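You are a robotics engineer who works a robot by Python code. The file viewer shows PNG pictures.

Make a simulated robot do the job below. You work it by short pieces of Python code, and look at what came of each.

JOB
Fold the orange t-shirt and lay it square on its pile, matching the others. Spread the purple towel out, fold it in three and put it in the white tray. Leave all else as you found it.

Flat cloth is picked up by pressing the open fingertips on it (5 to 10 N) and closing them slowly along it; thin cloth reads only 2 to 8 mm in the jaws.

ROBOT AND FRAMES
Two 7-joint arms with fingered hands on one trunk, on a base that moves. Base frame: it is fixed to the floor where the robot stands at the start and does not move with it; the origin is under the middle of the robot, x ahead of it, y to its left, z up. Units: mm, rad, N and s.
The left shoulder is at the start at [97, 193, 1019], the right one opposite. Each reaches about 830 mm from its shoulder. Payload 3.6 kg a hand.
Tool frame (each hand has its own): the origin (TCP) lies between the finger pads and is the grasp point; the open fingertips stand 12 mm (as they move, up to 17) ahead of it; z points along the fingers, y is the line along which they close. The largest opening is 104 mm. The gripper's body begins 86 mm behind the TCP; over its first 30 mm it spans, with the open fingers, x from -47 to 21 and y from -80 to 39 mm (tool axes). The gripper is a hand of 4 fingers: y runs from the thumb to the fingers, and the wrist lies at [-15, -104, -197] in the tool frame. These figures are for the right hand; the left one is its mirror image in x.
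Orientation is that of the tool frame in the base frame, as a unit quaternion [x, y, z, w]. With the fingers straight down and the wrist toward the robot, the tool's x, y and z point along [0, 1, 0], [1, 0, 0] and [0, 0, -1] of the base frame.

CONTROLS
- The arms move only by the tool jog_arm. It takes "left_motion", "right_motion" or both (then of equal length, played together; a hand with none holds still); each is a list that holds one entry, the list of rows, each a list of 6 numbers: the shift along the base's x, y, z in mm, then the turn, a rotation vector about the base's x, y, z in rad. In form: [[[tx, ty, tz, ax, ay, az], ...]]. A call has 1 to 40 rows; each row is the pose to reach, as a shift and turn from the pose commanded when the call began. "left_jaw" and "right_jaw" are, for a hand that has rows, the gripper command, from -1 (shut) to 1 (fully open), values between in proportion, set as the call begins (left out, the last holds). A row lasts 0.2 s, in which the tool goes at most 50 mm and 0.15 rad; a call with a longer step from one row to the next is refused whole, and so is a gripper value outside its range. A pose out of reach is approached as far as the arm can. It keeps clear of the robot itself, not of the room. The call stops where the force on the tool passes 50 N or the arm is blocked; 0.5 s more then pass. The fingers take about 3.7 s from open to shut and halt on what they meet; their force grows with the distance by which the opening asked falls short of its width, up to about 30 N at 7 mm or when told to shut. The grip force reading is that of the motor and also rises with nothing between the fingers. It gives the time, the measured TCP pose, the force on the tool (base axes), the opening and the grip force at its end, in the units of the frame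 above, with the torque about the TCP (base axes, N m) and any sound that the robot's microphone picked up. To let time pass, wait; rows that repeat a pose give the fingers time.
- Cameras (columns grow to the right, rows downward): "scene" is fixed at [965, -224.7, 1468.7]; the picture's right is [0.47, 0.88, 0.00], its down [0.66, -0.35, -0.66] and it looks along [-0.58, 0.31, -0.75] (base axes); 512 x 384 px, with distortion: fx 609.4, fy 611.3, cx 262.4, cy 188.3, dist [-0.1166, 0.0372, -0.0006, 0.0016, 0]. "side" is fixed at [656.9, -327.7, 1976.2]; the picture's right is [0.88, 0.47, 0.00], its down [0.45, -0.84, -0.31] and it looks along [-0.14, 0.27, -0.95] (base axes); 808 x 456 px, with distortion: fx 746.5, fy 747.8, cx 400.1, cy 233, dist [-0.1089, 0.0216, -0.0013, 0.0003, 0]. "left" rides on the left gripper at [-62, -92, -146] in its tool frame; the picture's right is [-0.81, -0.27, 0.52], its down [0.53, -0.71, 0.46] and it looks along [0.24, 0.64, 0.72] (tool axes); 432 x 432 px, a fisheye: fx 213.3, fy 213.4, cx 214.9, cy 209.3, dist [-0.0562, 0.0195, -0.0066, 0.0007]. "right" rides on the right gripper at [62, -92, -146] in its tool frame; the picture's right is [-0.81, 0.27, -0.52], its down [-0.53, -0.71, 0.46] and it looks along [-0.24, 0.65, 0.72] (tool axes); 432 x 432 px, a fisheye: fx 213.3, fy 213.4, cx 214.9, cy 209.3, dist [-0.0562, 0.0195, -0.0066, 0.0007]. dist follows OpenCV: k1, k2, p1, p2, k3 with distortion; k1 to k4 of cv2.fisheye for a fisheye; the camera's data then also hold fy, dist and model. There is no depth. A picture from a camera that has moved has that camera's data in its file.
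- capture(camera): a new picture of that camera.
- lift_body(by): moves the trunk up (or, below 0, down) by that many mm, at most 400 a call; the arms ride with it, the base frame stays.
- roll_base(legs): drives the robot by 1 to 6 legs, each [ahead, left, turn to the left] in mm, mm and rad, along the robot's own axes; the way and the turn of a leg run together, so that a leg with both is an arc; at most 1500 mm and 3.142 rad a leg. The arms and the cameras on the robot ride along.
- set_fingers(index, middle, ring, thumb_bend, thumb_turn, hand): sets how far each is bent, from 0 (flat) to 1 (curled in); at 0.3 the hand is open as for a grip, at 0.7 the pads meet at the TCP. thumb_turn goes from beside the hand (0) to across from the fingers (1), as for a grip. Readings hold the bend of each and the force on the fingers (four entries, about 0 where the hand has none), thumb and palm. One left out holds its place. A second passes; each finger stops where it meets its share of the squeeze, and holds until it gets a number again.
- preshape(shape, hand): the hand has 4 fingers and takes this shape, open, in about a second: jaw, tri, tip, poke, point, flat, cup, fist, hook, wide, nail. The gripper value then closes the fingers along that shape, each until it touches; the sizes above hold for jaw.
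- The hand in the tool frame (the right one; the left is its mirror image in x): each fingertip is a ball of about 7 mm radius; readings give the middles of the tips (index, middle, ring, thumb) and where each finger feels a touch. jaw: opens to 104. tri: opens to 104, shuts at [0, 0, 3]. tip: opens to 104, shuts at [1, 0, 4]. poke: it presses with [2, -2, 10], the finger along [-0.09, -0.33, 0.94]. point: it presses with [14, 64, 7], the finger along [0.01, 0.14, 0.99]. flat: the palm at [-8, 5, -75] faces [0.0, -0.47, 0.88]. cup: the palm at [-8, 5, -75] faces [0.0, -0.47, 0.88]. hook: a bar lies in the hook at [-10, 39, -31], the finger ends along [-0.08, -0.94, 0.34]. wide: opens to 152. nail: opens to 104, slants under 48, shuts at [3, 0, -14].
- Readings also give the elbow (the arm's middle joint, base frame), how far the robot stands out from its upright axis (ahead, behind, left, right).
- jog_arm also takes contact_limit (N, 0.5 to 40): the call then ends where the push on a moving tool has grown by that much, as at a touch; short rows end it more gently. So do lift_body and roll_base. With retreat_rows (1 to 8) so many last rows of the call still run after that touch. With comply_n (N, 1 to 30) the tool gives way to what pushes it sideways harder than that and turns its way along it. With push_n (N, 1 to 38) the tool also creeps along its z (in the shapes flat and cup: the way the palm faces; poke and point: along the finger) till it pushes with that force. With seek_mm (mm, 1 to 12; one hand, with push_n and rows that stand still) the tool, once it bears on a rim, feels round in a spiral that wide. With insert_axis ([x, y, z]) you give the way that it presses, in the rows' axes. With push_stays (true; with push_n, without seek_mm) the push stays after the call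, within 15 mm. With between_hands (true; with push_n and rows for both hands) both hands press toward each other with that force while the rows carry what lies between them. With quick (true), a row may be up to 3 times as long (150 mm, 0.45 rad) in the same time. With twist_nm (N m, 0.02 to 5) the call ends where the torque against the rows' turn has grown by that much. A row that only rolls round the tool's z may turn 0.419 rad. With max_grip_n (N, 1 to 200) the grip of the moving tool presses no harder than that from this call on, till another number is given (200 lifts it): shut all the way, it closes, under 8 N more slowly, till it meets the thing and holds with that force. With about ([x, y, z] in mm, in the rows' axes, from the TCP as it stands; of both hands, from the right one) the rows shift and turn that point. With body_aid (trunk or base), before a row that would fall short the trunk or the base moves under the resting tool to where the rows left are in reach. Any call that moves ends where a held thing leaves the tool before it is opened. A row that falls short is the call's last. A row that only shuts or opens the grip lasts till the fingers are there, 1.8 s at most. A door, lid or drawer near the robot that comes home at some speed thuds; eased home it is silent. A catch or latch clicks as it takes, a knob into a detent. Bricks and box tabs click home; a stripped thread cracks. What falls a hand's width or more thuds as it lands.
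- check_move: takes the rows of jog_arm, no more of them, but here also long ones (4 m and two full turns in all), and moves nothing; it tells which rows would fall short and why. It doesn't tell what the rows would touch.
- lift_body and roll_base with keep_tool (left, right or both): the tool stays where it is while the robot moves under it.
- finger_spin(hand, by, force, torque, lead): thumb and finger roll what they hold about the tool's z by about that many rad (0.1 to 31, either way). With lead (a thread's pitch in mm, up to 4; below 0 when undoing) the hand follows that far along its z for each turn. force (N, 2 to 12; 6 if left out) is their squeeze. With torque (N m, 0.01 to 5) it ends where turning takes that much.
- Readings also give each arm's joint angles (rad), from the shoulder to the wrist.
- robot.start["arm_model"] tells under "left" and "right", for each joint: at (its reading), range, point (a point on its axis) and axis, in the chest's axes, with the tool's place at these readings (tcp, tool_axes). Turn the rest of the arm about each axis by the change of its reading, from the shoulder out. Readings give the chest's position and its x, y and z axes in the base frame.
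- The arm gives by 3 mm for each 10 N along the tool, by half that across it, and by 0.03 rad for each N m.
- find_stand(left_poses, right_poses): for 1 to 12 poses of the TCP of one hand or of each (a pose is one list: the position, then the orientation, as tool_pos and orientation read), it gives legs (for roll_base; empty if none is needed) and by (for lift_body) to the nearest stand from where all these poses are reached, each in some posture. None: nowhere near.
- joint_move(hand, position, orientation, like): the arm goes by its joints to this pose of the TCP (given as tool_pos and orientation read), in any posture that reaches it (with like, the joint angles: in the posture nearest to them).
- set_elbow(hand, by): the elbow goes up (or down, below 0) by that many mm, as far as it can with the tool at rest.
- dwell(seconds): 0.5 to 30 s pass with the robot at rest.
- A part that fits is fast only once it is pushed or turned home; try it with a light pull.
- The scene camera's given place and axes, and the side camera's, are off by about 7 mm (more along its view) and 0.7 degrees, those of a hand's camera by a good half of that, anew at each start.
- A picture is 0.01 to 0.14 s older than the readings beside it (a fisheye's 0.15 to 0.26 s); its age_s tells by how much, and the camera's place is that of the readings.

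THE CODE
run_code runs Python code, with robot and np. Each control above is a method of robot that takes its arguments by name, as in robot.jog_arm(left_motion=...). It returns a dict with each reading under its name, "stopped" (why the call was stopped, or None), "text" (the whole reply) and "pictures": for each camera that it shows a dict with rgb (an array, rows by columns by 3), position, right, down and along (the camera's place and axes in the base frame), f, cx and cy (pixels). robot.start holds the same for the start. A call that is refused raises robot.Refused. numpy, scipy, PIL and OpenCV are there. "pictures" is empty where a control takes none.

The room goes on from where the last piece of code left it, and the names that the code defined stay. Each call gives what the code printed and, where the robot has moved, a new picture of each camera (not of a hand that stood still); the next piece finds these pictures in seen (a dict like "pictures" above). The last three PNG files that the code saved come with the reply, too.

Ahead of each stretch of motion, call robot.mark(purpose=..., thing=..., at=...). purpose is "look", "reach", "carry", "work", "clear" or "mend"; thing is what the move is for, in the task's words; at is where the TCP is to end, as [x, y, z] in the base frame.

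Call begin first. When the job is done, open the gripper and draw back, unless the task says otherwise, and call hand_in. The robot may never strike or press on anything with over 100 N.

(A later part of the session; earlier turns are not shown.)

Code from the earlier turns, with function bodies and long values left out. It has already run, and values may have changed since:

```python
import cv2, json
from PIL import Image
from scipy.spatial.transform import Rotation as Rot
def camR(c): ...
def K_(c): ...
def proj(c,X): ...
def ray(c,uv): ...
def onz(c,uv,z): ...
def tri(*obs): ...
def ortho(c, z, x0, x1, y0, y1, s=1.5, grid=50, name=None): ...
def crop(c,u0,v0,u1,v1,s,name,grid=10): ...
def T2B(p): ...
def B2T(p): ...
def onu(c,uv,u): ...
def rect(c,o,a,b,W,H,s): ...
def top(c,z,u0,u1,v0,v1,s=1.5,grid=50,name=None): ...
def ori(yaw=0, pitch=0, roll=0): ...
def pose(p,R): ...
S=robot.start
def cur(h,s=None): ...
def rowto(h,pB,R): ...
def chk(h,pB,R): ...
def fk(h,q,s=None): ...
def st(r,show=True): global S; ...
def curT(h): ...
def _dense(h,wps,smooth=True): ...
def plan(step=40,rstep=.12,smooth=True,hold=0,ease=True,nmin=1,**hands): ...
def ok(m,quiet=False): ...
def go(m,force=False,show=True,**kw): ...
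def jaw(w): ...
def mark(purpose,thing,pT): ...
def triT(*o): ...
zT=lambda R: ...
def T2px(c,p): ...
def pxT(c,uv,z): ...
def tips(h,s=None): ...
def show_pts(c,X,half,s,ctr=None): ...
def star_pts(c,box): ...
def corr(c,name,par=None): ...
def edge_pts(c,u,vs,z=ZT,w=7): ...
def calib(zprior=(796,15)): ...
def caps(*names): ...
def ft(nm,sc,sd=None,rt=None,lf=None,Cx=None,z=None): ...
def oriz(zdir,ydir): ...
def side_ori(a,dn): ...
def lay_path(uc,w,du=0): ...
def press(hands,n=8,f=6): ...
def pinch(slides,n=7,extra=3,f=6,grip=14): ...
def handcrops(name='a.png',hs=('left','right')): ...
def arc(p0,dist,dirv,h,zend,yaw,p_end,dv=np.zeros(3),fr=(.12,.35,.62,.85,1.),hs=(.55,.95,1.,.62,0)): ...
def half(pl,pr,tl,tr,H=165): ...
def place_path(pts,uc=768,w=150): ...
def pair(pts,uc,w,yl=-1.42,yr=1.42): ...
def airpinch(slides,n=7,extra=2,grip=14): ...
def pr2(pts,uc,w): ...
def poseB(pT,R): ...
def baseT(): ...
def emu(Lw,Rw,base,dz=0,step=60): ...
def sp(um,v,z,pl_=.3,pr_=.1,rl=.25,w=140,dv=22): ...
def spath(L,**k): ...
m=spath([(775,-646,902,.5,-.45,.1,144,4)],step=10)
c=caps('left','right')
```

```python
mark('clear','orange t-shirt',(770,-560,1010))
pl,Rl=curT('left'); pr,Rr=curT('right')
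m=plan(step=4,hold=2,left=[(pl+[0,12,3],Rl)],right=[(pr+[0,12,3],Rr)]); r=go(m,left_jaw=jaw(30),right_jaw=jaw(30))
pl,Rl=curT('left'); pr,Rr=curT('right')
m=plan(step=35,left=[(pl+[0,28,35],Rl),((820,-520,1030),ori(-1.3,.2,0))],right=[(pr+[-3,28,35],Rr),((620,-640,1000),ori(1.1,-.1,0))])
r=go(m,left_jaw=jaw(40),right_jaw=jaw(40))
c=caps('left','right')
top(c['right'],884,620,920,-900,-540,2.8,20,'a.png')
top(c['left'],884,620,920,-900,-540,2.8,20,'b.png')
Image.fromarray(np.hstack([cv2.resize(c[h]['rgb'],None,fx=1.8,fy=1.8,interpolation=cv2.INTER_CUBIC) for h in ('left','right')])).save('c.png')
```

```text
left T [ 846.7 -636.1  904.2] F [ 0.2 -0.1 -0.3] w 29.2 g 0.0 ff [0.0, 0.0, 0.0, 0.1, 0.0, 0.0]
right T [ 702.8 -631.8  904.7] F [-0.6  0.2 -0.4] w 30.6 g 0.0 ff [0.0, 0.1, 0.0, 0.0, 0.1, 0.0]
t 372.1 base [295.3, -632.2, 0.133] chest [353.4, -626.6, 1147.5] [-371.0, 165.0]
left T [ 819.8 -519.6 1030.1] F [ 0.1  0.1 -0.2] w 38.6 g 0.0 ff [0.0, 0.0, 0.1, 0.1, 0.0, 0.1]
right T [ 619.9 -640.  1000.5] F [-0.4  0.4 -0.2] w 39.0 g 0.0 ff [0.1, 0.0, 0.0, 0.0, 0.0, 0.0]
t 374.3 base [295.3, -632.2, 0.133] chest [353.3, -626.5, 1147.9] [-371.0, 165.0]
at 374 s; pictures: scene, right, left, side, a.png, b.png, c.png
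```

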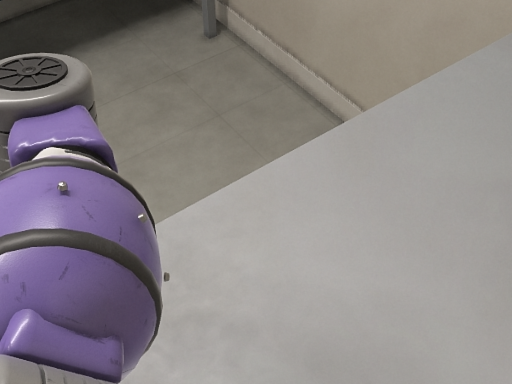

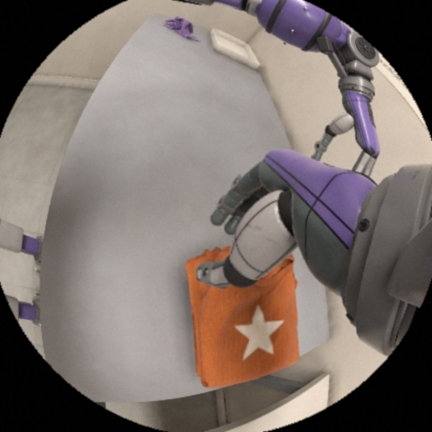

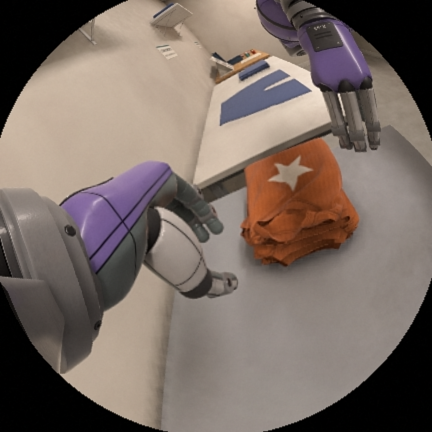

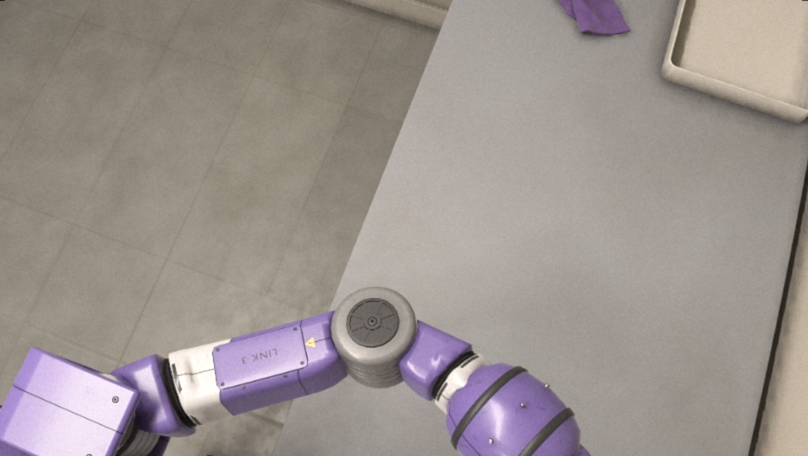

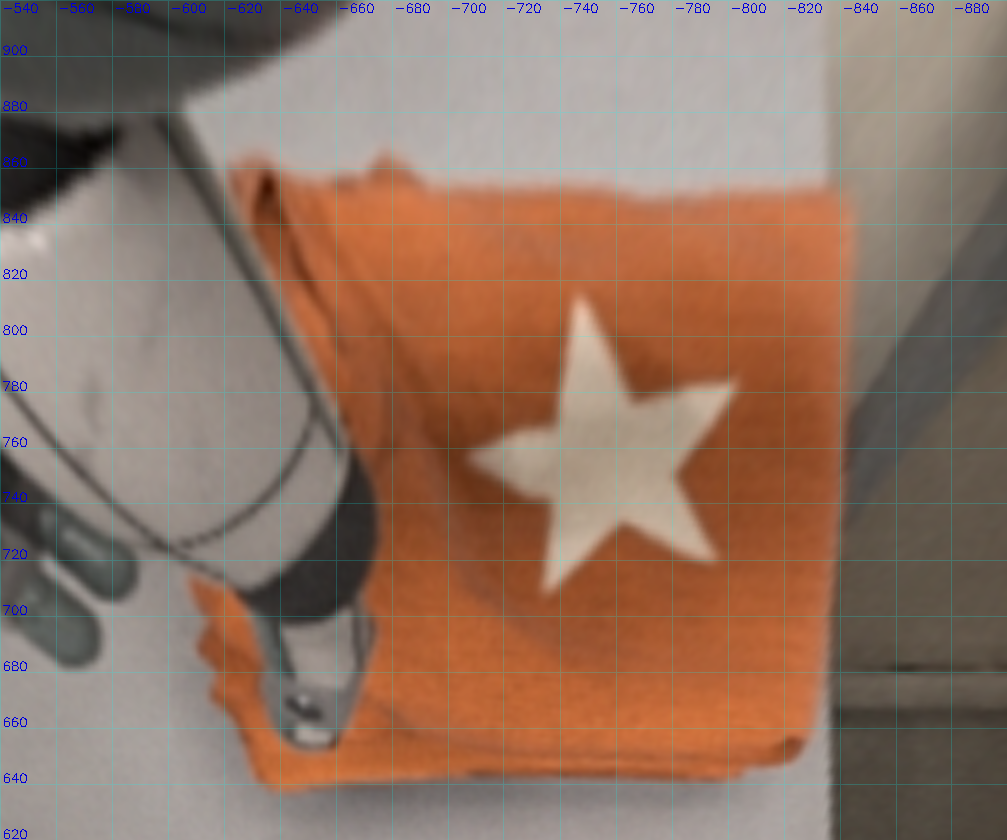

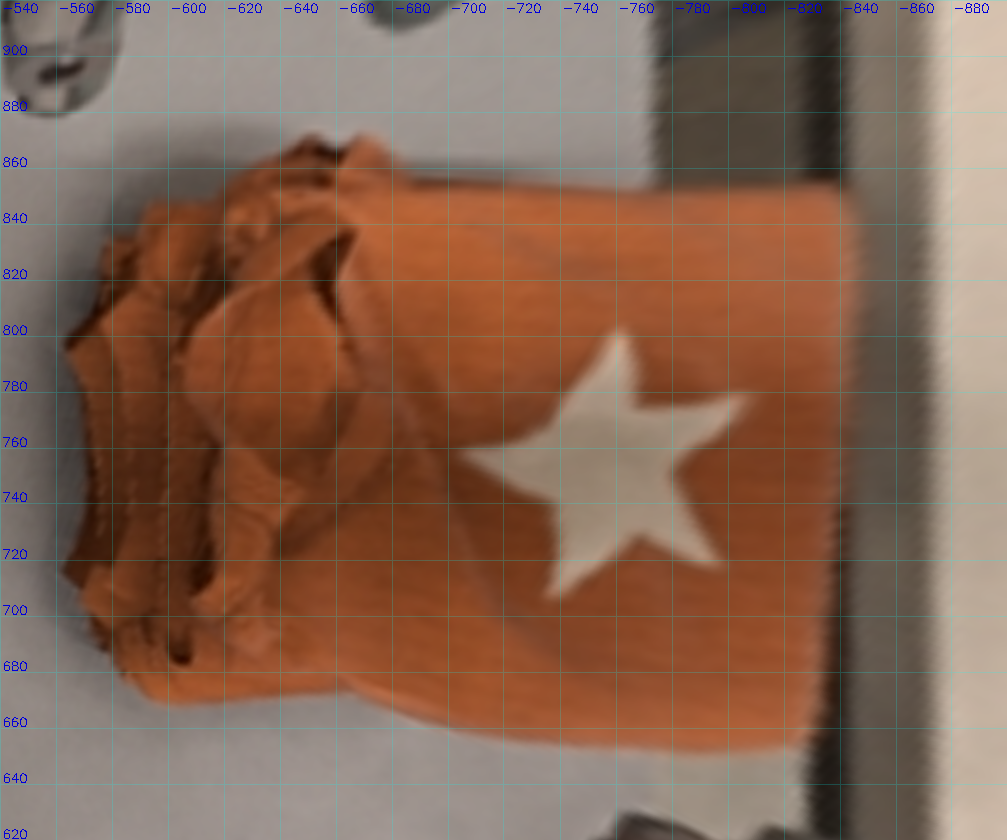

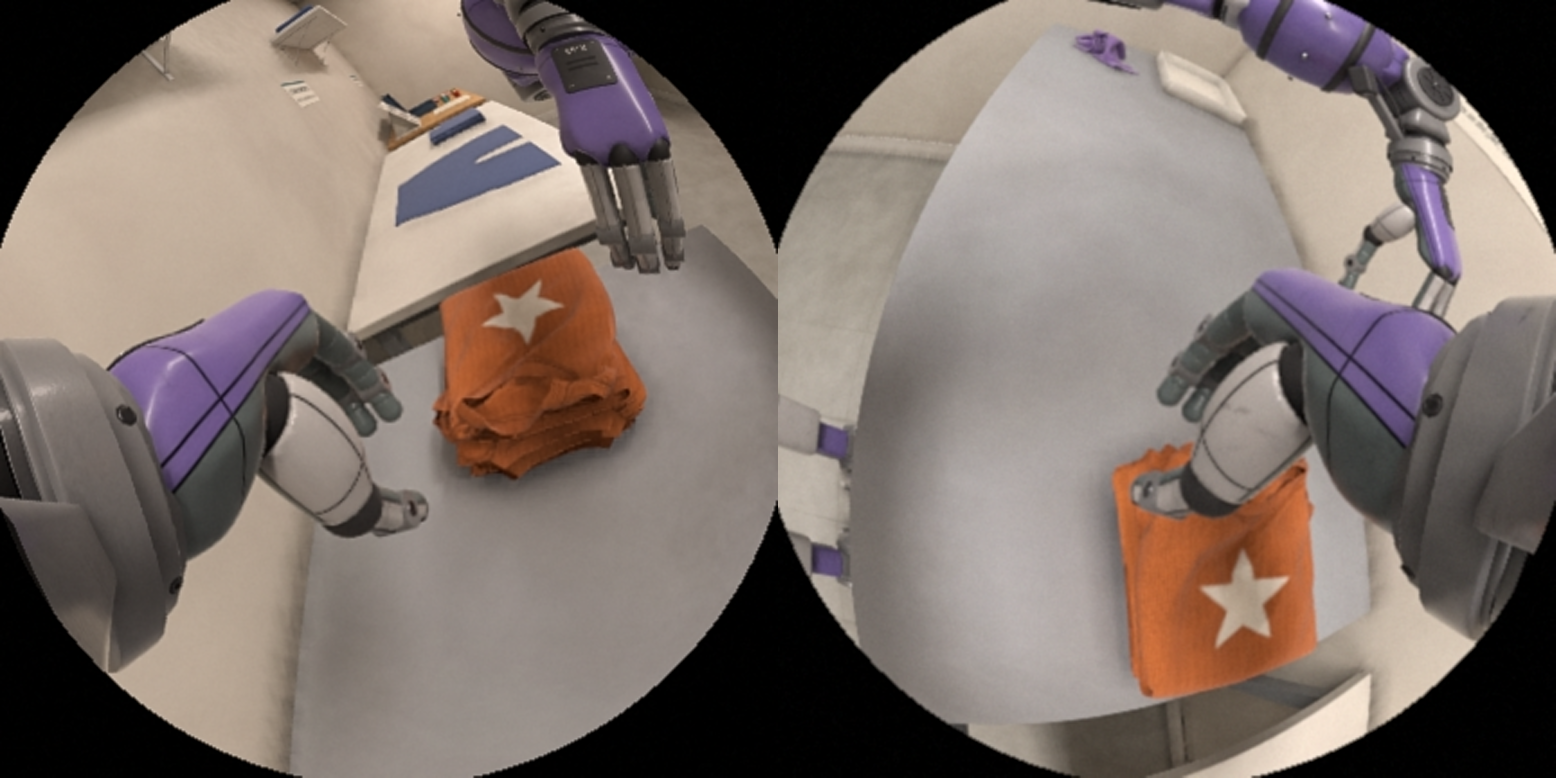

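```python
crop(c['left'],230,130,370,275,7,'a.png')
crop(c['right'],175,235,310,395,6,'b.png')
for nm,a,b in [('star top',(294,190),(257,305)),('star near',(311,169),(234,327)),('star far',(268,181),(283,322)),('star bn',(300,155),(243,358)),('star bf',(273,163),(273,354)),('fold far',(246,164),(298,361)),('fold near',(322,138),(205,386))]:
    print(nm,triT((c['left'],a),(c['right'],b)))
```

```text
star top (array([ 756.3, -707.5,  882. ]), [0.7, 0.7])
star near (array([ 708.4, -737.1,  885.2]), [1.2, 1.2])
star far (array([ 799.4, -746.2,  895.1]), [1.2, 1.2])
star bn (array([ 717.3, -791.3,  887.6]), [0.2, 0.2])
star bf (array([ 779.7, -803.3,  888. ]), [0.3, 0.3])
fold far (array([ 843.4, -842.1,  890.1]), [0.8, 0.8])
fold near (array([ 651.7, -825.2,  882.7]), [1.2, 1.2])
at 374 s; pictures: a.png, b.png
```

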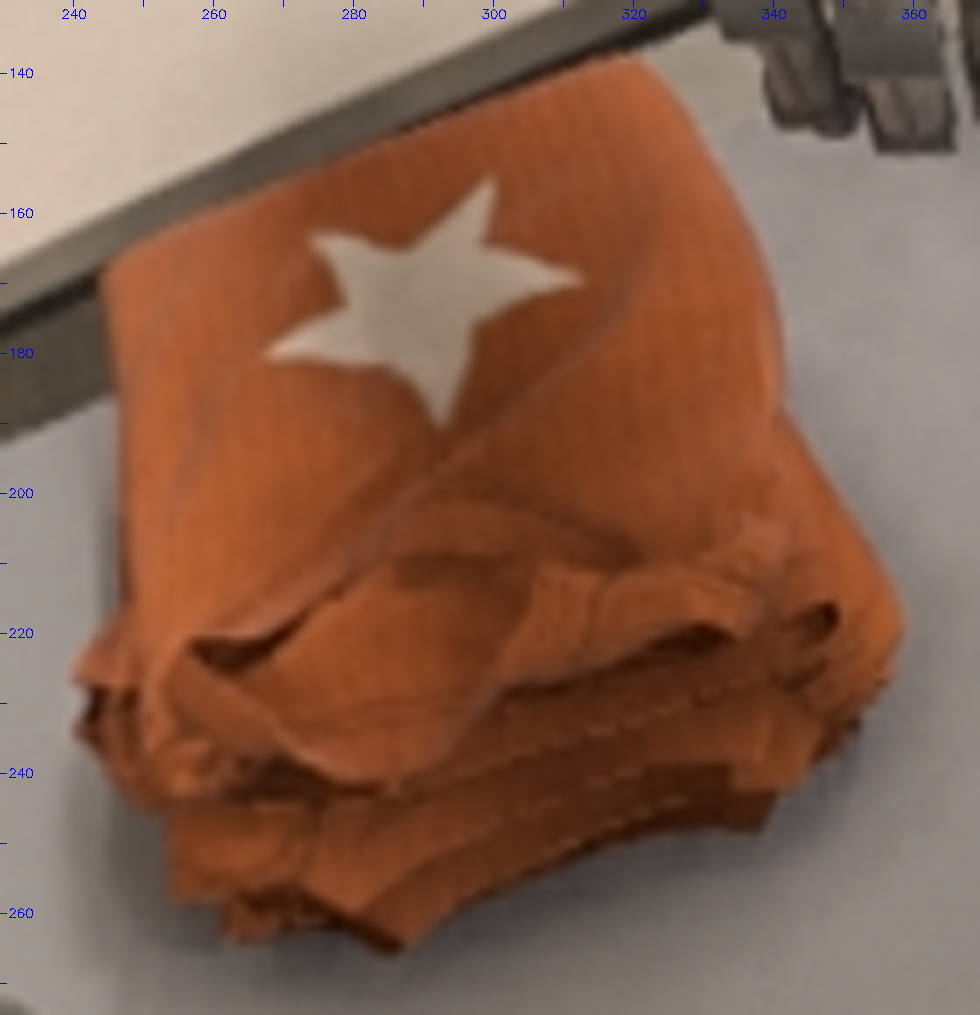

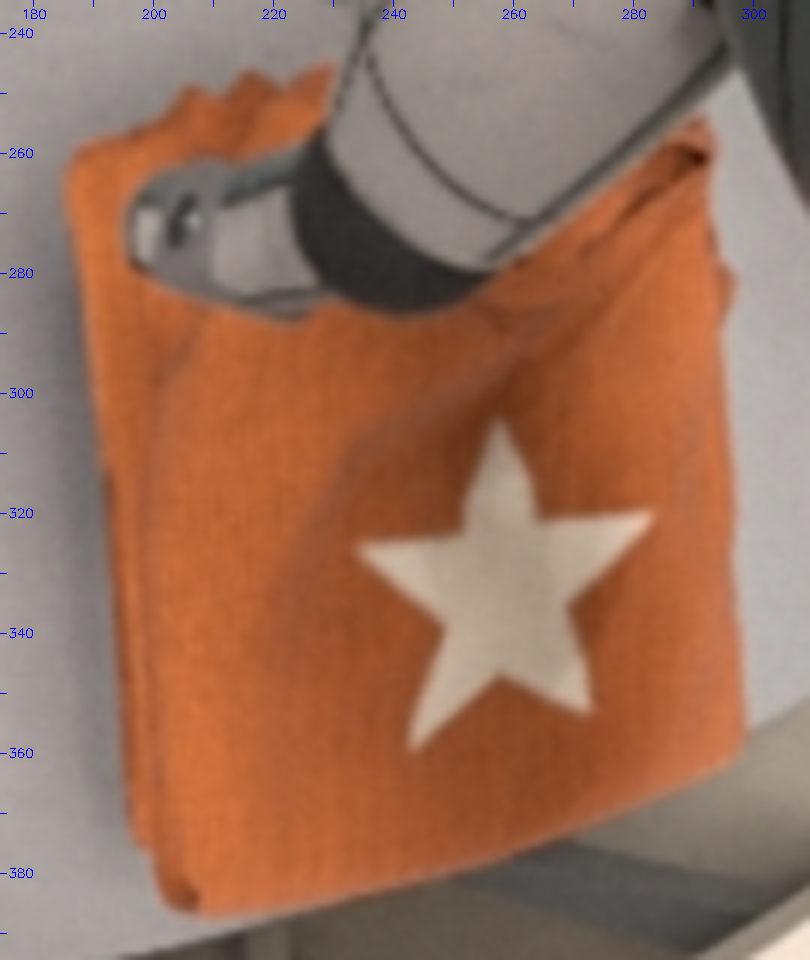

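```python
b=baseT(); print(b,S['stands out'])
mark('reach','purple towel',(600,560,1010))
m=plan(step=45,rstep=.14,left=[((750,-430,1030),ori(-.7,.05)),((660,-350,1010),ori(-.1,0))],right=[((635,-650,1010),ori(.9,0)),((650,-640,1010),ori(.7,0))])
r=go(m); print(r['stands out'])
r=st(robot.roll_base(legs=[[-55,915,0.005]])); print(baseT(),r['stands out'])
c=caps()
Image.fromarray(np.hstack([cv2.resize(c[h]['rgb'],None,fx=1.8,fy=1.8,interpolation=cv2.INTER_CUBIC) for h in ('left','right')])).save('c.png')
top(c['right'],808,440,860,360,820,2.2,50,'a.png')
top(c['left'],808,440,860,360,820,2.2,50,'b.png')
```

```text
[ 204.1916266  -667.22163456    0.        ] [660.0, 270.0, 450.0, 380.0]
left T [ 660.2 -350.6 1010.4] F [ 0.4 -0.1 -0.3] w 38.6 g 0.0 ff [0.0, 0.0, 0.1, 0.0, 0.1, 0.0]
right T [ 649.8 -640.2 1010.1] F [-0.5  0.1 -0.3] w 39.0 g 0.1 ff [0.0, 0.0, 0.0, 0.0, 0.0, 0.0]
t 376.8 base [295.3, -632.2, 0.133] chest [353.3, -626.7, 1148.0] [-371.0, 165.0]
[520.0, 270.0, 570.0, 380.0]
left T [ 623.7  591.5 1010.7] F [-0.1  0.  -0.3] w 38.6 g 0.1 ff [0.1, 0.1, 0.0, 0.0, 0.0, 0.0]
right T [ 608.5  302.  1010.2] F [-0.5  0.5 -0.2] w 39.0 g 0.0 ff [0.1, 0.1, 0.0, 0.0, 0.0, 0.0]
t 385.5 base [120.3, 299.4, 0.121] chest [179.5, 307.2, 1148.0] [-371.0, 165.0]
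[160.90219287 279.68363257   0.        ] [520.0, 270.0, 570.0, 380.0]
at 386 s; pictures: scene, right, left, side, c.png, a.png, b.png
```

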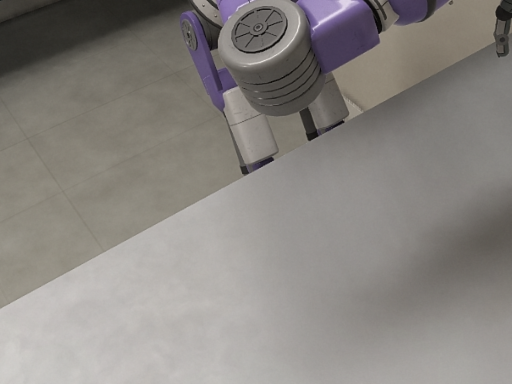

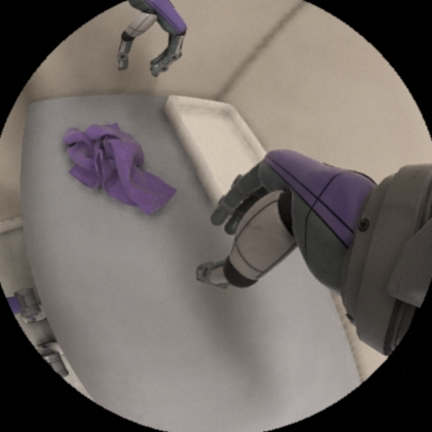

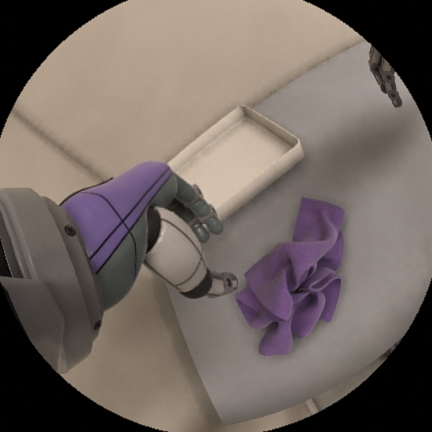

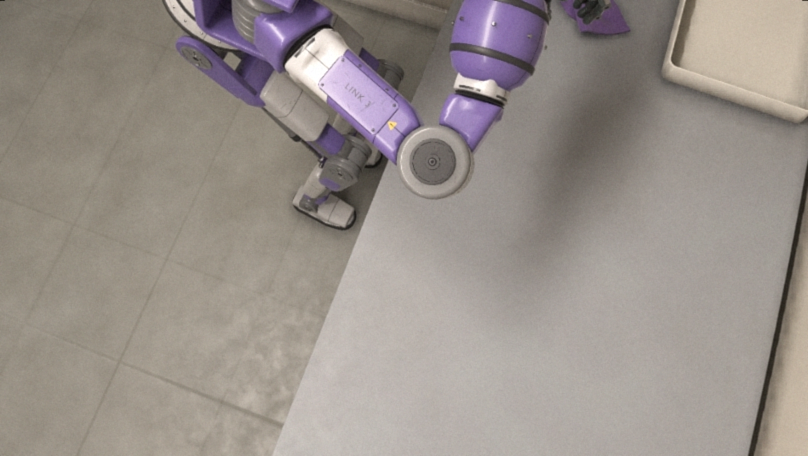

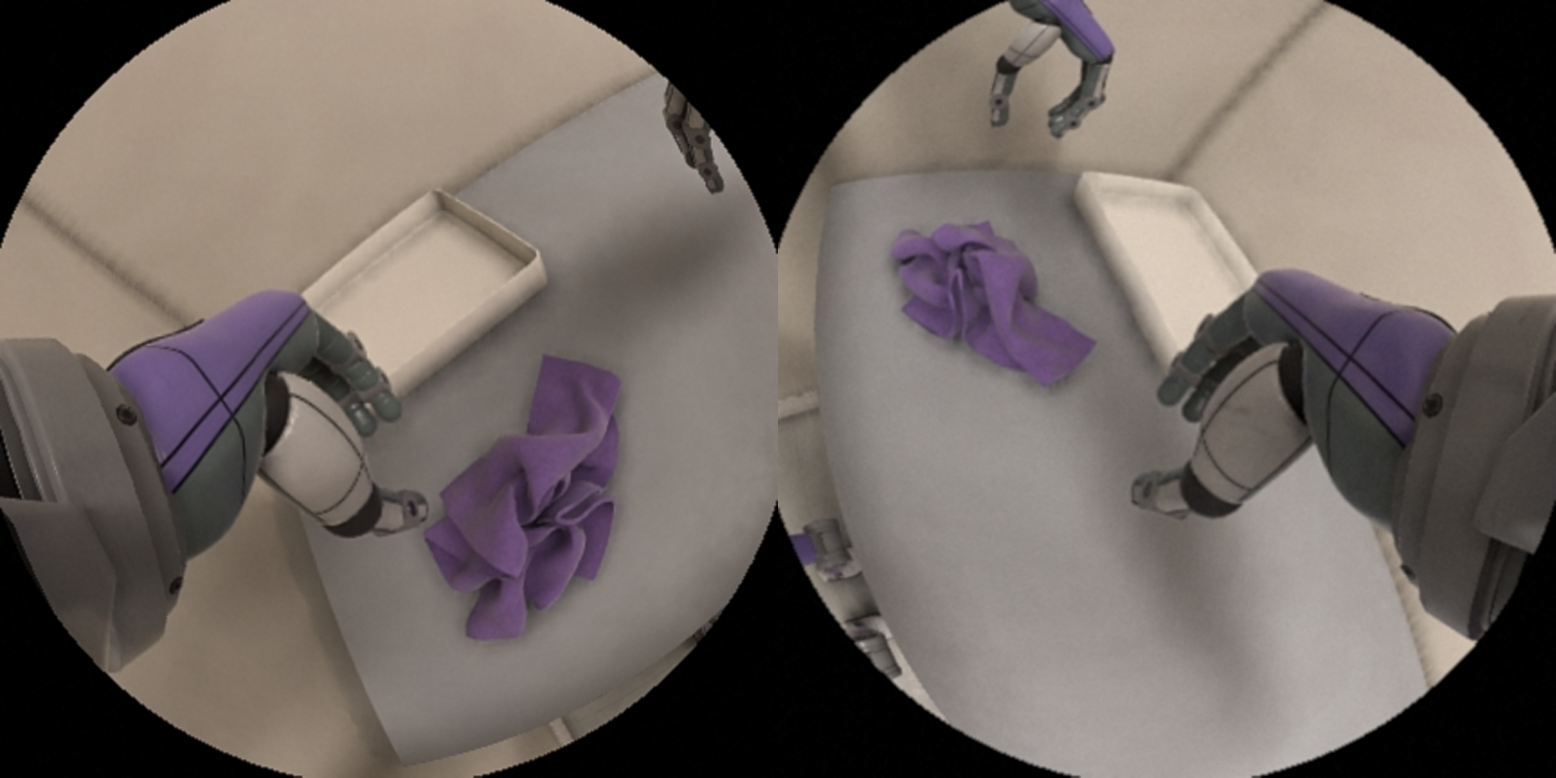

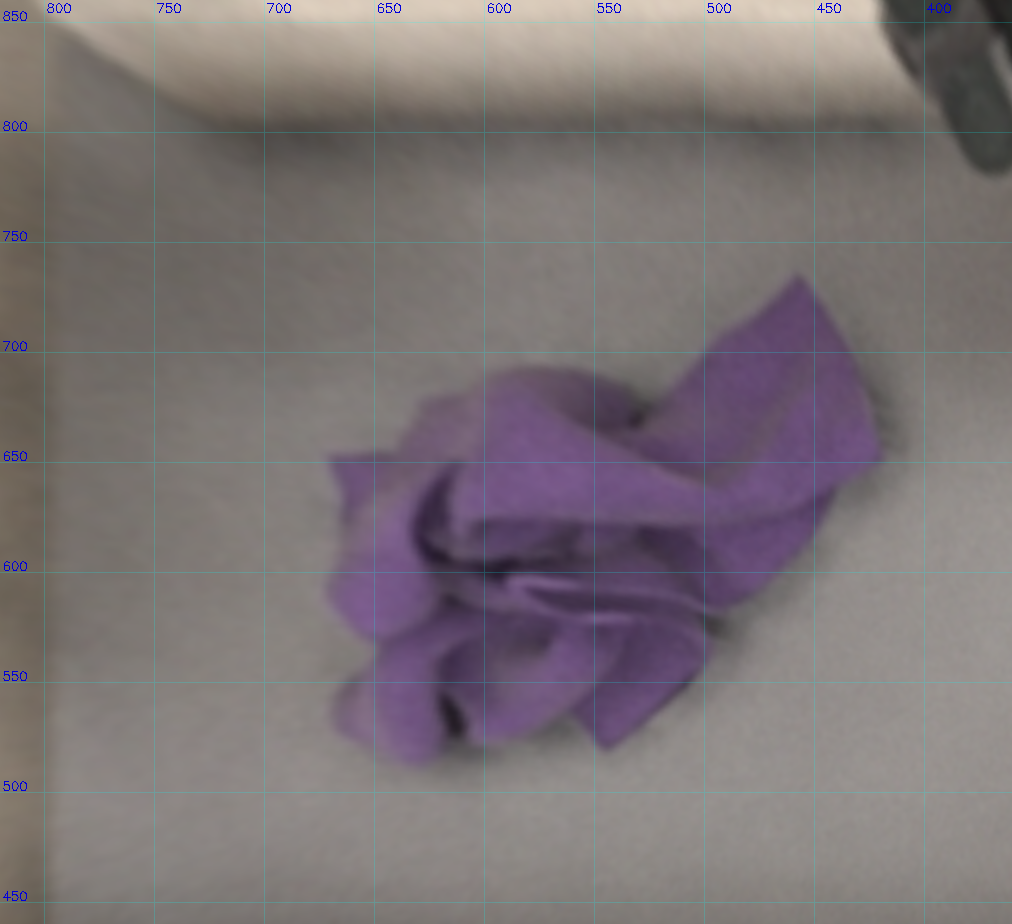

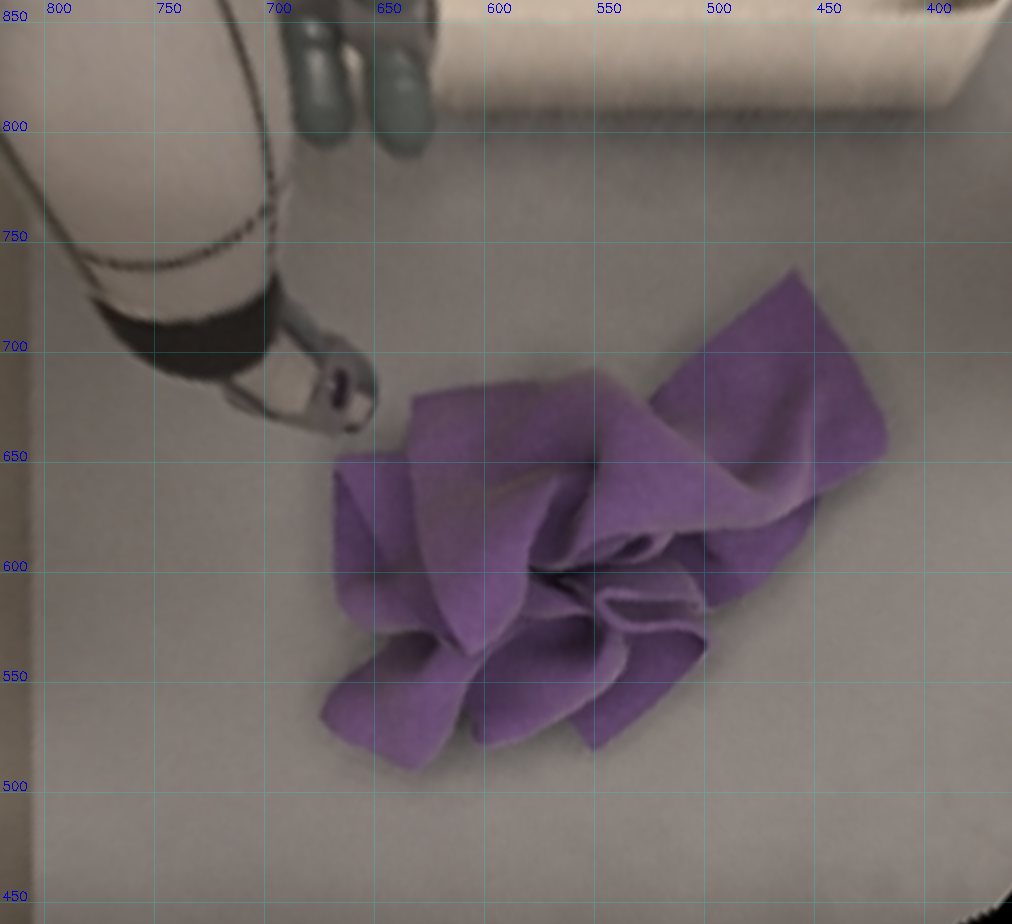

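```python
print('elbow',B2T(S['left_elbow']),S['left_joint angles'],S['stops so far'])
print(S['text'][:1500])
crop(c['left'],225,185,360,365,6,'a.png')
crop(c['right'],55,110,190,225,7,'b.png')
crop(c['left'],140,90,320,240,6,'c.png')
```

```text
elbow [ 289.84654265  781.19714651 1147.        ] [2.222, 1.531, -1.442, 2.206, 1.358, -1.232, 0.627] 1
time: 385.5
left_tool_pos: [535.1, 672.8, 1010.7]
left_orientation: [0.698, 0.716, 0.001, 0.001]
left_force: [-0.1, 0.0, -0.3]
left_moment: [-0.01, -0.02, 0.0]
left_gripper_width: 38.6
left_gripper_force: 0.1
left_shape: jaw
left_bend: [0.55, 0.55, 0.54, 0.55, 1.0]
left_finger forces: [0.1, 0.1, 0.0, 0.0, 0.0, 0.0]
left_fingertips: [[-5.6, 27.1, 4.4], [11.0, 27.0, 3.9], [26.8, 27.4, 0.3], [0.4, -28.3, 3.3]]
left_joint angles: [2.222, 1.531, -1.442, 2.206, 1.358, -1.232, 0.627]
left_elbow: [178.0, 814.0, 1147.0]
right_tool_pos: [560.4, 384.0, 1010.2]
right_orientation: [0.363, 0.932, -0.001, 0.002]
right_force: [-0.6, 0.4, -0.2]
right_moment: [-0.04, -0.09, -0.06]
right_gripper_width: 39.0
right_gripper_force: 0.0
right_shape: jaw
right_bend: [0.55, 0.55, 0.55, 0.55, 1.0]
right_finger forces: [0.1, 0.1, 0.0, 0.0, 0.0, 0.0]
right_fingertips: [[6.8, 27.4, 4.4], [-10.6, 27.1, 4.0], [-26.8, 28.3, 0.2], [0.1, -28.1, 2.7]]
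right_joint angles: [1.897, 0.476, -1.107, 2.136, 1.114, -1.553, 0.815]
right_elbow: [517.0, 33.0, 1092.0]
trunk travel left (down, up): [-371.0, 165.0]
robot x, y, heading: [120.3, 299.4, 0.121]
stands out: [520.0, 270.0, 570.0, 380.0]
chest position: [179.5, 307.2, 1148.0]
chest axes: [[0.8573, 0.1012, -0.5048], [-0.1171, 0.9931, 0.0003], [0.5014, 0.0589, 0.8632]]
stops so far: 1
at 386 s; pictures: a.png, b.png, c.png
```

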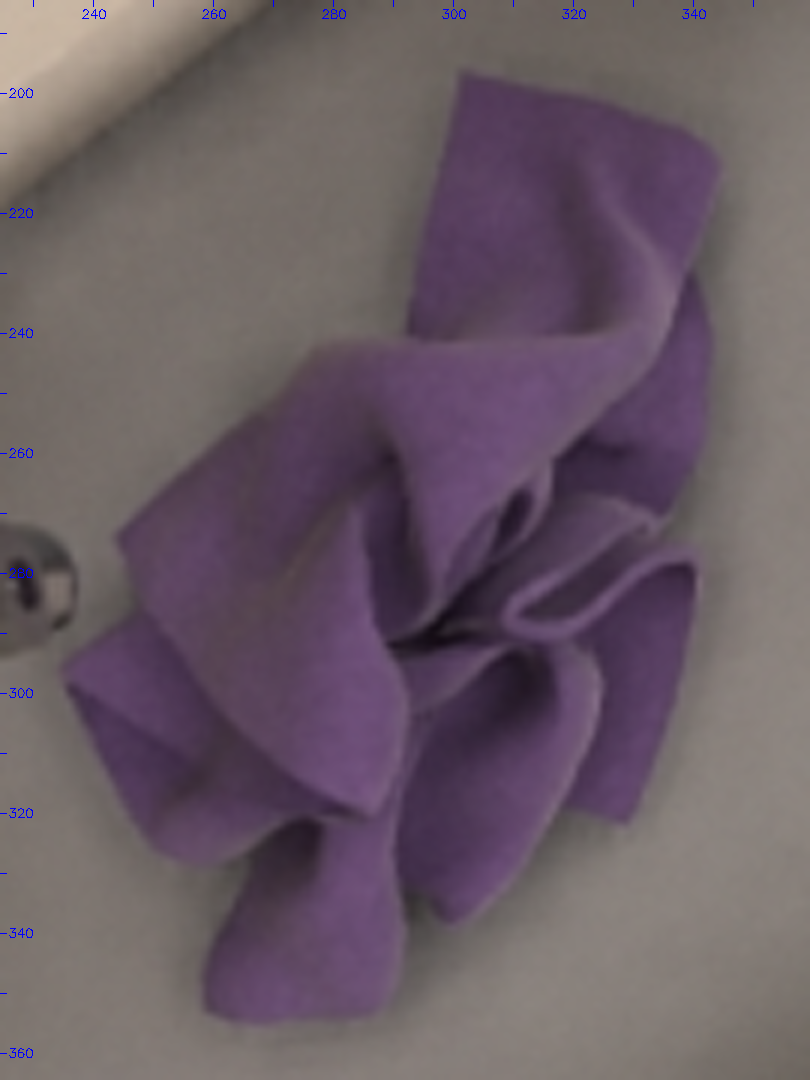

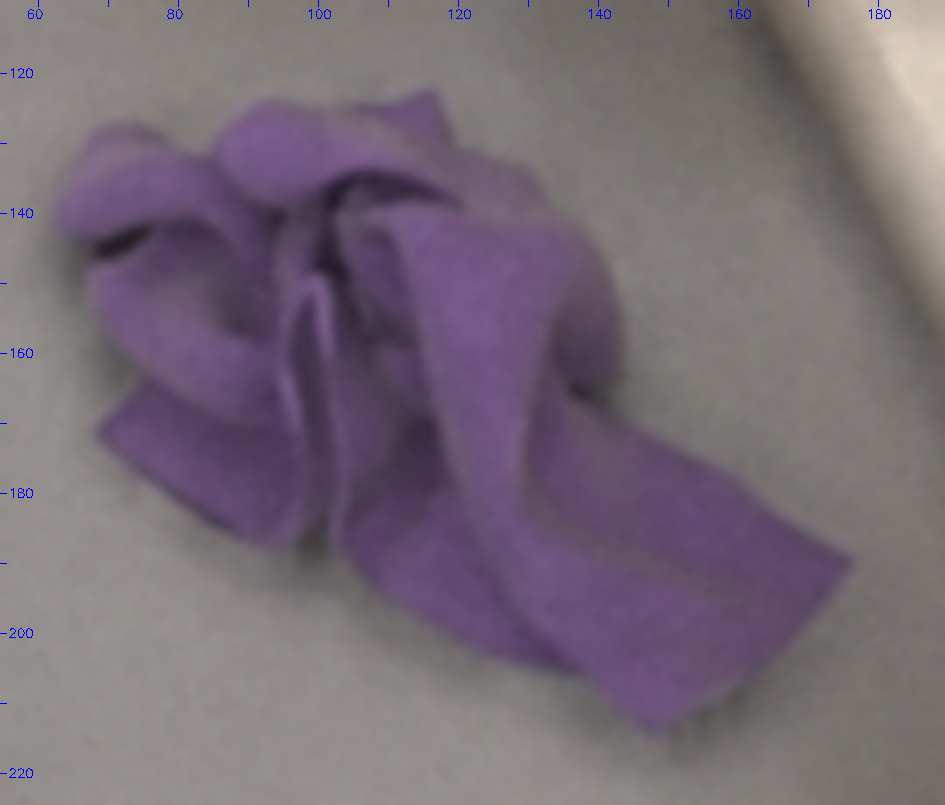

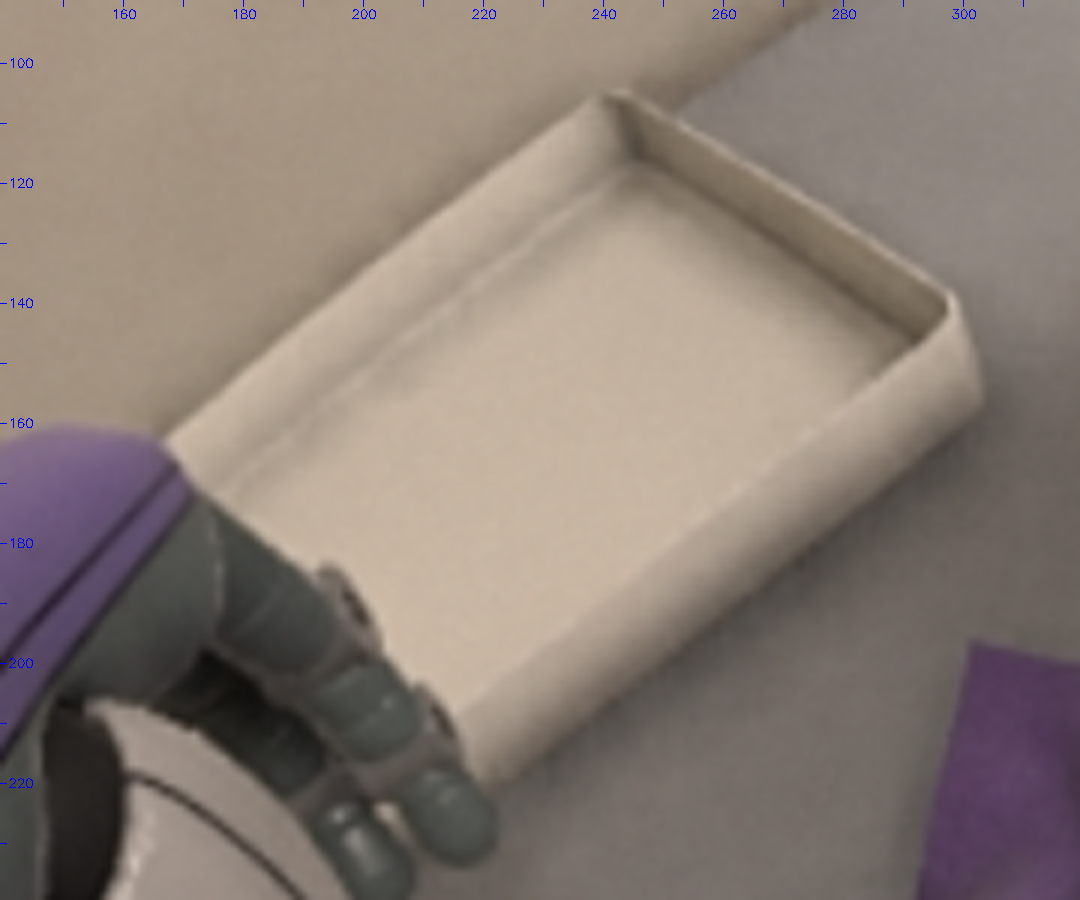

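```python
c0=c
print('skirting floor line',[pxT(c['scene'],p,0).round() for p in [(228,28),(290,77),(345,121)]])
print('side',[pxT(c['side'],p,0).round() for p in [(420,24),(440,29)]])
print('wall corner',triT((c['right'],(222,100)),(c['left'],(110,175))))
# tray rim
print('near right rim',triT((c['left'],(298,139)),(c['side'],(668,64))))
print('far right rim',triT((c['left'],(242,104.5)),(c['side'],(806,111))))
for z in (840,850):
    print(z,'rim L',pxT(c['right'],(170,96),z).round(),pxT(c['right'],(228,103),z).round(),'R',pxT(c['left'],(298,139),z).round(),pxT(c['left'],(242,104.5),z).round(), pxT(c['side'],(668,64),z).round())
print('floor inner far right',pxT(c['left'],(245,117),803).round(),'outer near right',pxT(c['left'],(303,157),800).round(), 'near left',pxT(c['right'],(166,110),800).round())
for nm,a,b in [('A',(301,196.5),(176,190)),('B',(244,274),(132,136)),('C',(235,297),(116,122.5)),('D',(328.5,321.5),(68.5,171.5)),('E',(344,212),(148,214))]:
    print(nm,triT((c['left'],a),(c['right'],b)))
```

```text
skirting floor line [array([-942.,  844.,    0.]), array([-522.,  848.,    0.]), array([-206.,  850.,    0.])]
side [array([210., 845.,   0.]), array([274., 849.,   0.])]
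wall corner (array([988.7, 741.2, 933.4]), [62.7, 62.7])
near right rim (array([817.2, 381.9, 851.6]), [4.6, 4.6])
far right rim (array([1070. ,  381.4,  851.2]), [4.6, 4.6])
840 rim L [824. 750. 840.] [1073.  758.  840.] R [834. 377. 840.] [1098.  377.  840.] [816. 386. 840.]
850 rim L [813. 735. 850.] [1055.  743.  850.] R [824. 382. 850.] [1080.  382.  850.] [814. 379. 850.]
floor inner far right [1086.  393.  803.] outer near right [819. 388. 800.] near left [820. 730. 800.]
A (array([738.9, 458.7, 803.1]), [1.9, 1.9])
B (array([689.8, 637.2, 787.4]), [1.7, 1.7])
C (array([649. , 666.4, 810.6]), [0.4, 0.4])
D (array([519.8, 551.1, 798.9]), [0.3, 0.3])
E (array([653.4, 419.1, 808.3]), [1.0, 1.0])
at 386 s; pictures: none, as the robot has not moved
```

```python
mark('reach','purple towel corners',(700,540,880))
r=st(robot.roll_base(legs=[[5,-120,0.018]])); print(baseT(),r['stands out'])
m=plan(step=35,left=[((660,570,950),ori(-.05,0)),((680,618,880),ori(0,0))],right=[((675,350,960),ori(.7,0)),((722,460,880),ori(.7,0))])
print(ok(m,True))
r=go(m,left_jaw=jaw(36),right_jaw=jaw(36)); print(B2T(r['left_elbow']),r['stands out'])
c=caps('left','right')
top(c['left'],806,560,760,520,720,4.5,20,'a.png')
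top(c['right'],803,620,800,380,560,4.5,20,'b.png')
Image.fromarray(np.hstack([cv2.resize(c[h]['rgb'],None,fx=1.8,fy=1.8,interpolation=cv2.INTER_CUBIC) for h in ('left','right')])).save('c.png')
```

```text
left T [ 621.6  478.7 1010.6] F [ 0.1 -0.3 -0.4] w 38.6 g 0.1 ff [0.0, 0.1, 0.0, 0.1, 0.0, 0.0]
right T [ 611.2  189.1 1010. ] F [-0.4  0.6 -0.3] w 39.0 g 0.2 ff [0.0, 0.0, 0.0, 0.0, 0.1, 0.0]
t 387.6 base [138.1, 183.6, 0.138] chest [199.3, 189.2, 1148.0] [-371.0, 165.0]
[162.36894493 162.53275277   0.        ] [520.0, 270.0, 570.0, 380.0]
CHECK: 11 rows ['right hand would fall short: row 11 (row 11: joint 2 at its end (1 is at the shoulder); short by 13.0 mm and 0.0 rad; no clear posture reaches the last pose from here; it does with the base 100.0 mm ahead and 0.0 to the left; it does with the tool turned by [0.262, 0.017, 0.0] rad about the base axes; with body_aid the robot looks for a place from which the rows are in reach)']
False
CHECK: 11 rows ['right hand would fall short: row 11 (row 11: joint 2 at its end (1 is at the shoulder); short by 13.0 mm and 0.0 rad; no clear posture reaches the last pose from here; it does with the base 100.0 mm ahead and 0.0 to the left; it does with the tool turned by [0.262, 0.017, 0.0] rad about the base axes; with body_aid the robot looks for a place from which the rows are in reach)']
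Traceback (most recent call last):
  File "code143", line 6, in <module>
    r=go(m,left_jaw=jaw(36),right_jaw=jaw(36)); print(B2T(r['left_elbow']),r['stands out'])
  File "code10", line 48, in go
    if not force and not ok(m,True): raise RuntimeError('not in reach')
                                     ^^^^^^^^^^^^^^^^^^^^^^^^^^^^^^^^^^
RuntimeError: not in reach
at 388 s; pictures: scene, right, left, side
```

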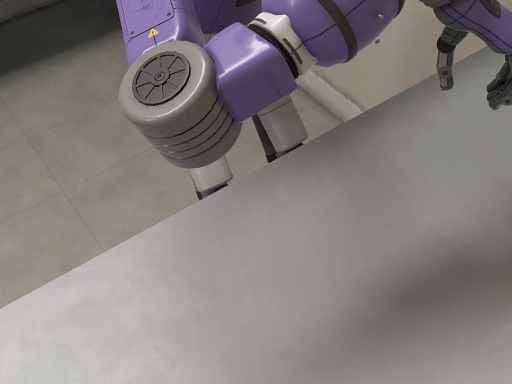

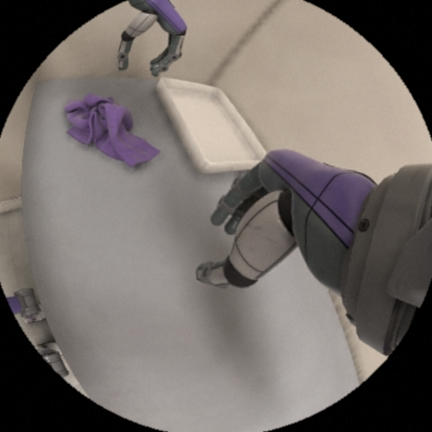

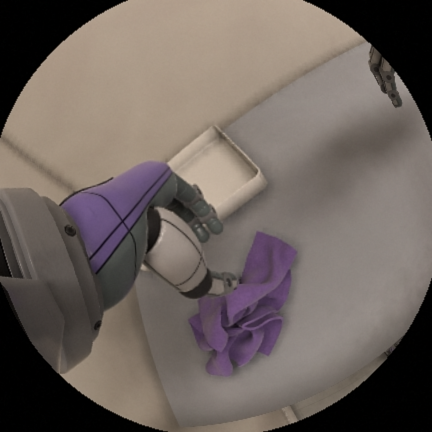

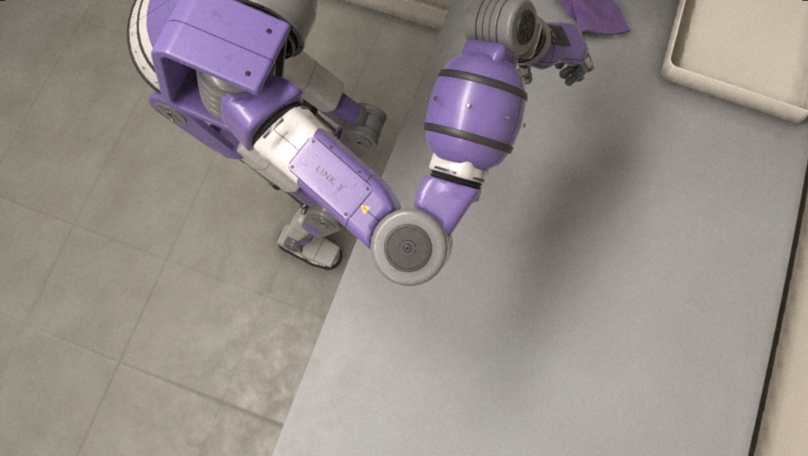

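```python
b0=baseT()
def emu2(Lw,Rw,db=(0,0),dth=0,dz=0,step=60):
    Rz=Rot.from_euler('z',-dth).as_matrix(); b=baseT(); nb=b+[db[0],db[1],dz]
    f=lambda p,R:(Rz@(np.array(p,float)-nb)+b, Rz@R)
    k={}
    if Lw: k['left']=[f(*w) for w in Lw]
    if Rw: k['right']=[f(*w) for w in Rw]
    m=plan(step=step,rstep=.4,**k)
    t=robot.check_move(**m)['text']; return 'ok' if t.startswith('every row') else t[:170]
for db,dth,y in [((0,0),0,1.0),((0,0),0,1.3),((35,30),0,.8),((0,0),.15,.75),((0,0),.25,.75)]:
    print(db,dth,y,emu2([((680,618,880),ori(0,0)),((680,618,812),ori(0,0))],[((725,462,880),ori(y,0)),((730,468,812),ori(y,0))],db,dth))
```

```text
(0, 0) 0 1.0 right hand would fall short: row 6, 7, 8 (row 6: joint 2 at its end (1 is at the shoulder); short by 5.0 mm and 0.0 rad; no clear posture reaches the last pose from here;
(0, 0) 0 1.3 right hand would fall short: row 6, 7, 8 (row 6: joint 2 at its end (1 is at the shoulder); short by 15.0 mm and 0.035 rad; no clear posture reaches the last pose from he
(35, 30) 0 0.8 ok
(0, 0) 0.15 0.75 ok
(0, 0) 0.25 0.75 ok
at 388 s; pictures: scene, side
```

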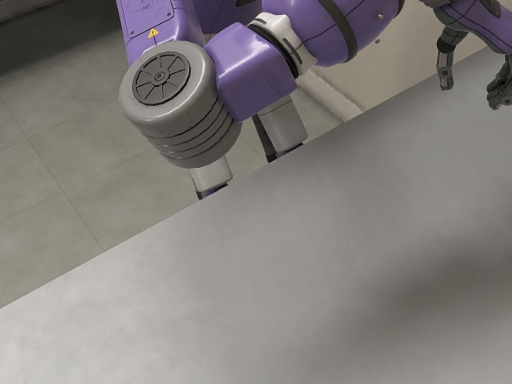

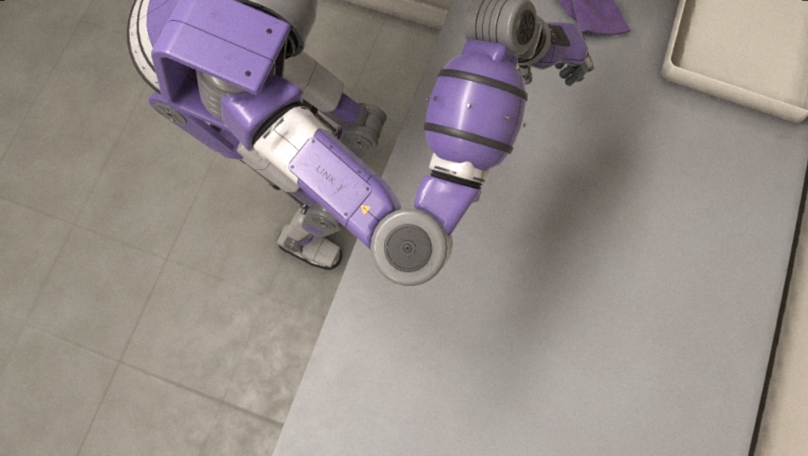

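```python
r=st(robot.roll_base(legs=[[0,0,0.17]])); print(baseT(),r['stands out'],B2T(r['left_elbow']))
m=plan(step=35,left=[((640,600,950),ori(0.05,0)),((680,618,880),ori(0,0))],right=[((660,380,960),ori(.8,0)),((722,460,880),ori(.75,0))])
r=go(m,left_jaw=jaw(36),right_jaw=jaw(36)); print(B2T(r['left_elbow']),r['stands out'])
c=caps('left','right')
top(c['left'],806,560,760,520,720,4.5,20,'a.png')
top(c['right'],803,620,800,380,560,4.5,20,'b.png')
Image.fromarray(np.hstack([cv2.resize(c[h]['rgb'],None,fx=1.8,fy=1.8,interpolation=cv2.INTER_CUBIC) for h in ('left','right')])).save('c.png')
```

```text
left T [ 559.8  552.8 1010.4] F [ 0.2 -0.  -0.4] w 38.6 g 0.1 ff [0.0, 0.1, 0.0, 0.1, 0.0, 0.0]
right T [ 599.6  265.7 1010. ] F [-0.5  0.3 -0.3] w 39.0 g 0.0 ff [0.1, 0.0, 0.1, 0.0, 0.0, 0.0]
t 388.8 base [141.9, 179.8, 0.312] chest [197.3, 199.2, 1147.9] [-371.0, 165.0]
[165.60150188 158.23966815   0.        ] [520.0, 270.0, 570.0, 380.0] [ 195.15339142  675.37556501 1147.        ]
left T [679.2 618.1 879.5] F [ 0.1  0.3 -0.2] w 35.4 g 0.0 ff [0.0, 0.0, 0.1, 0.0, 0.0, 0.1]
right T [721.6 459.8 879.7] F [-0.7  0.4 -0.3] w 36.8 g 0.0 ff [0.1, 0.0, 0.0, 0.0, 0.0, 0.1]
t 390.9 base [141.9, 179.8, 0.312] chest [197.0, 199.4, 1147.9] [-371.0, 165.0]
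[ 290.49321328  663.959858   1117.        ] [670.0, 270.0, 540.0, 260.0]
at 391 s; pictures: scene, right, left, side, a.png, b.png, c.png
```

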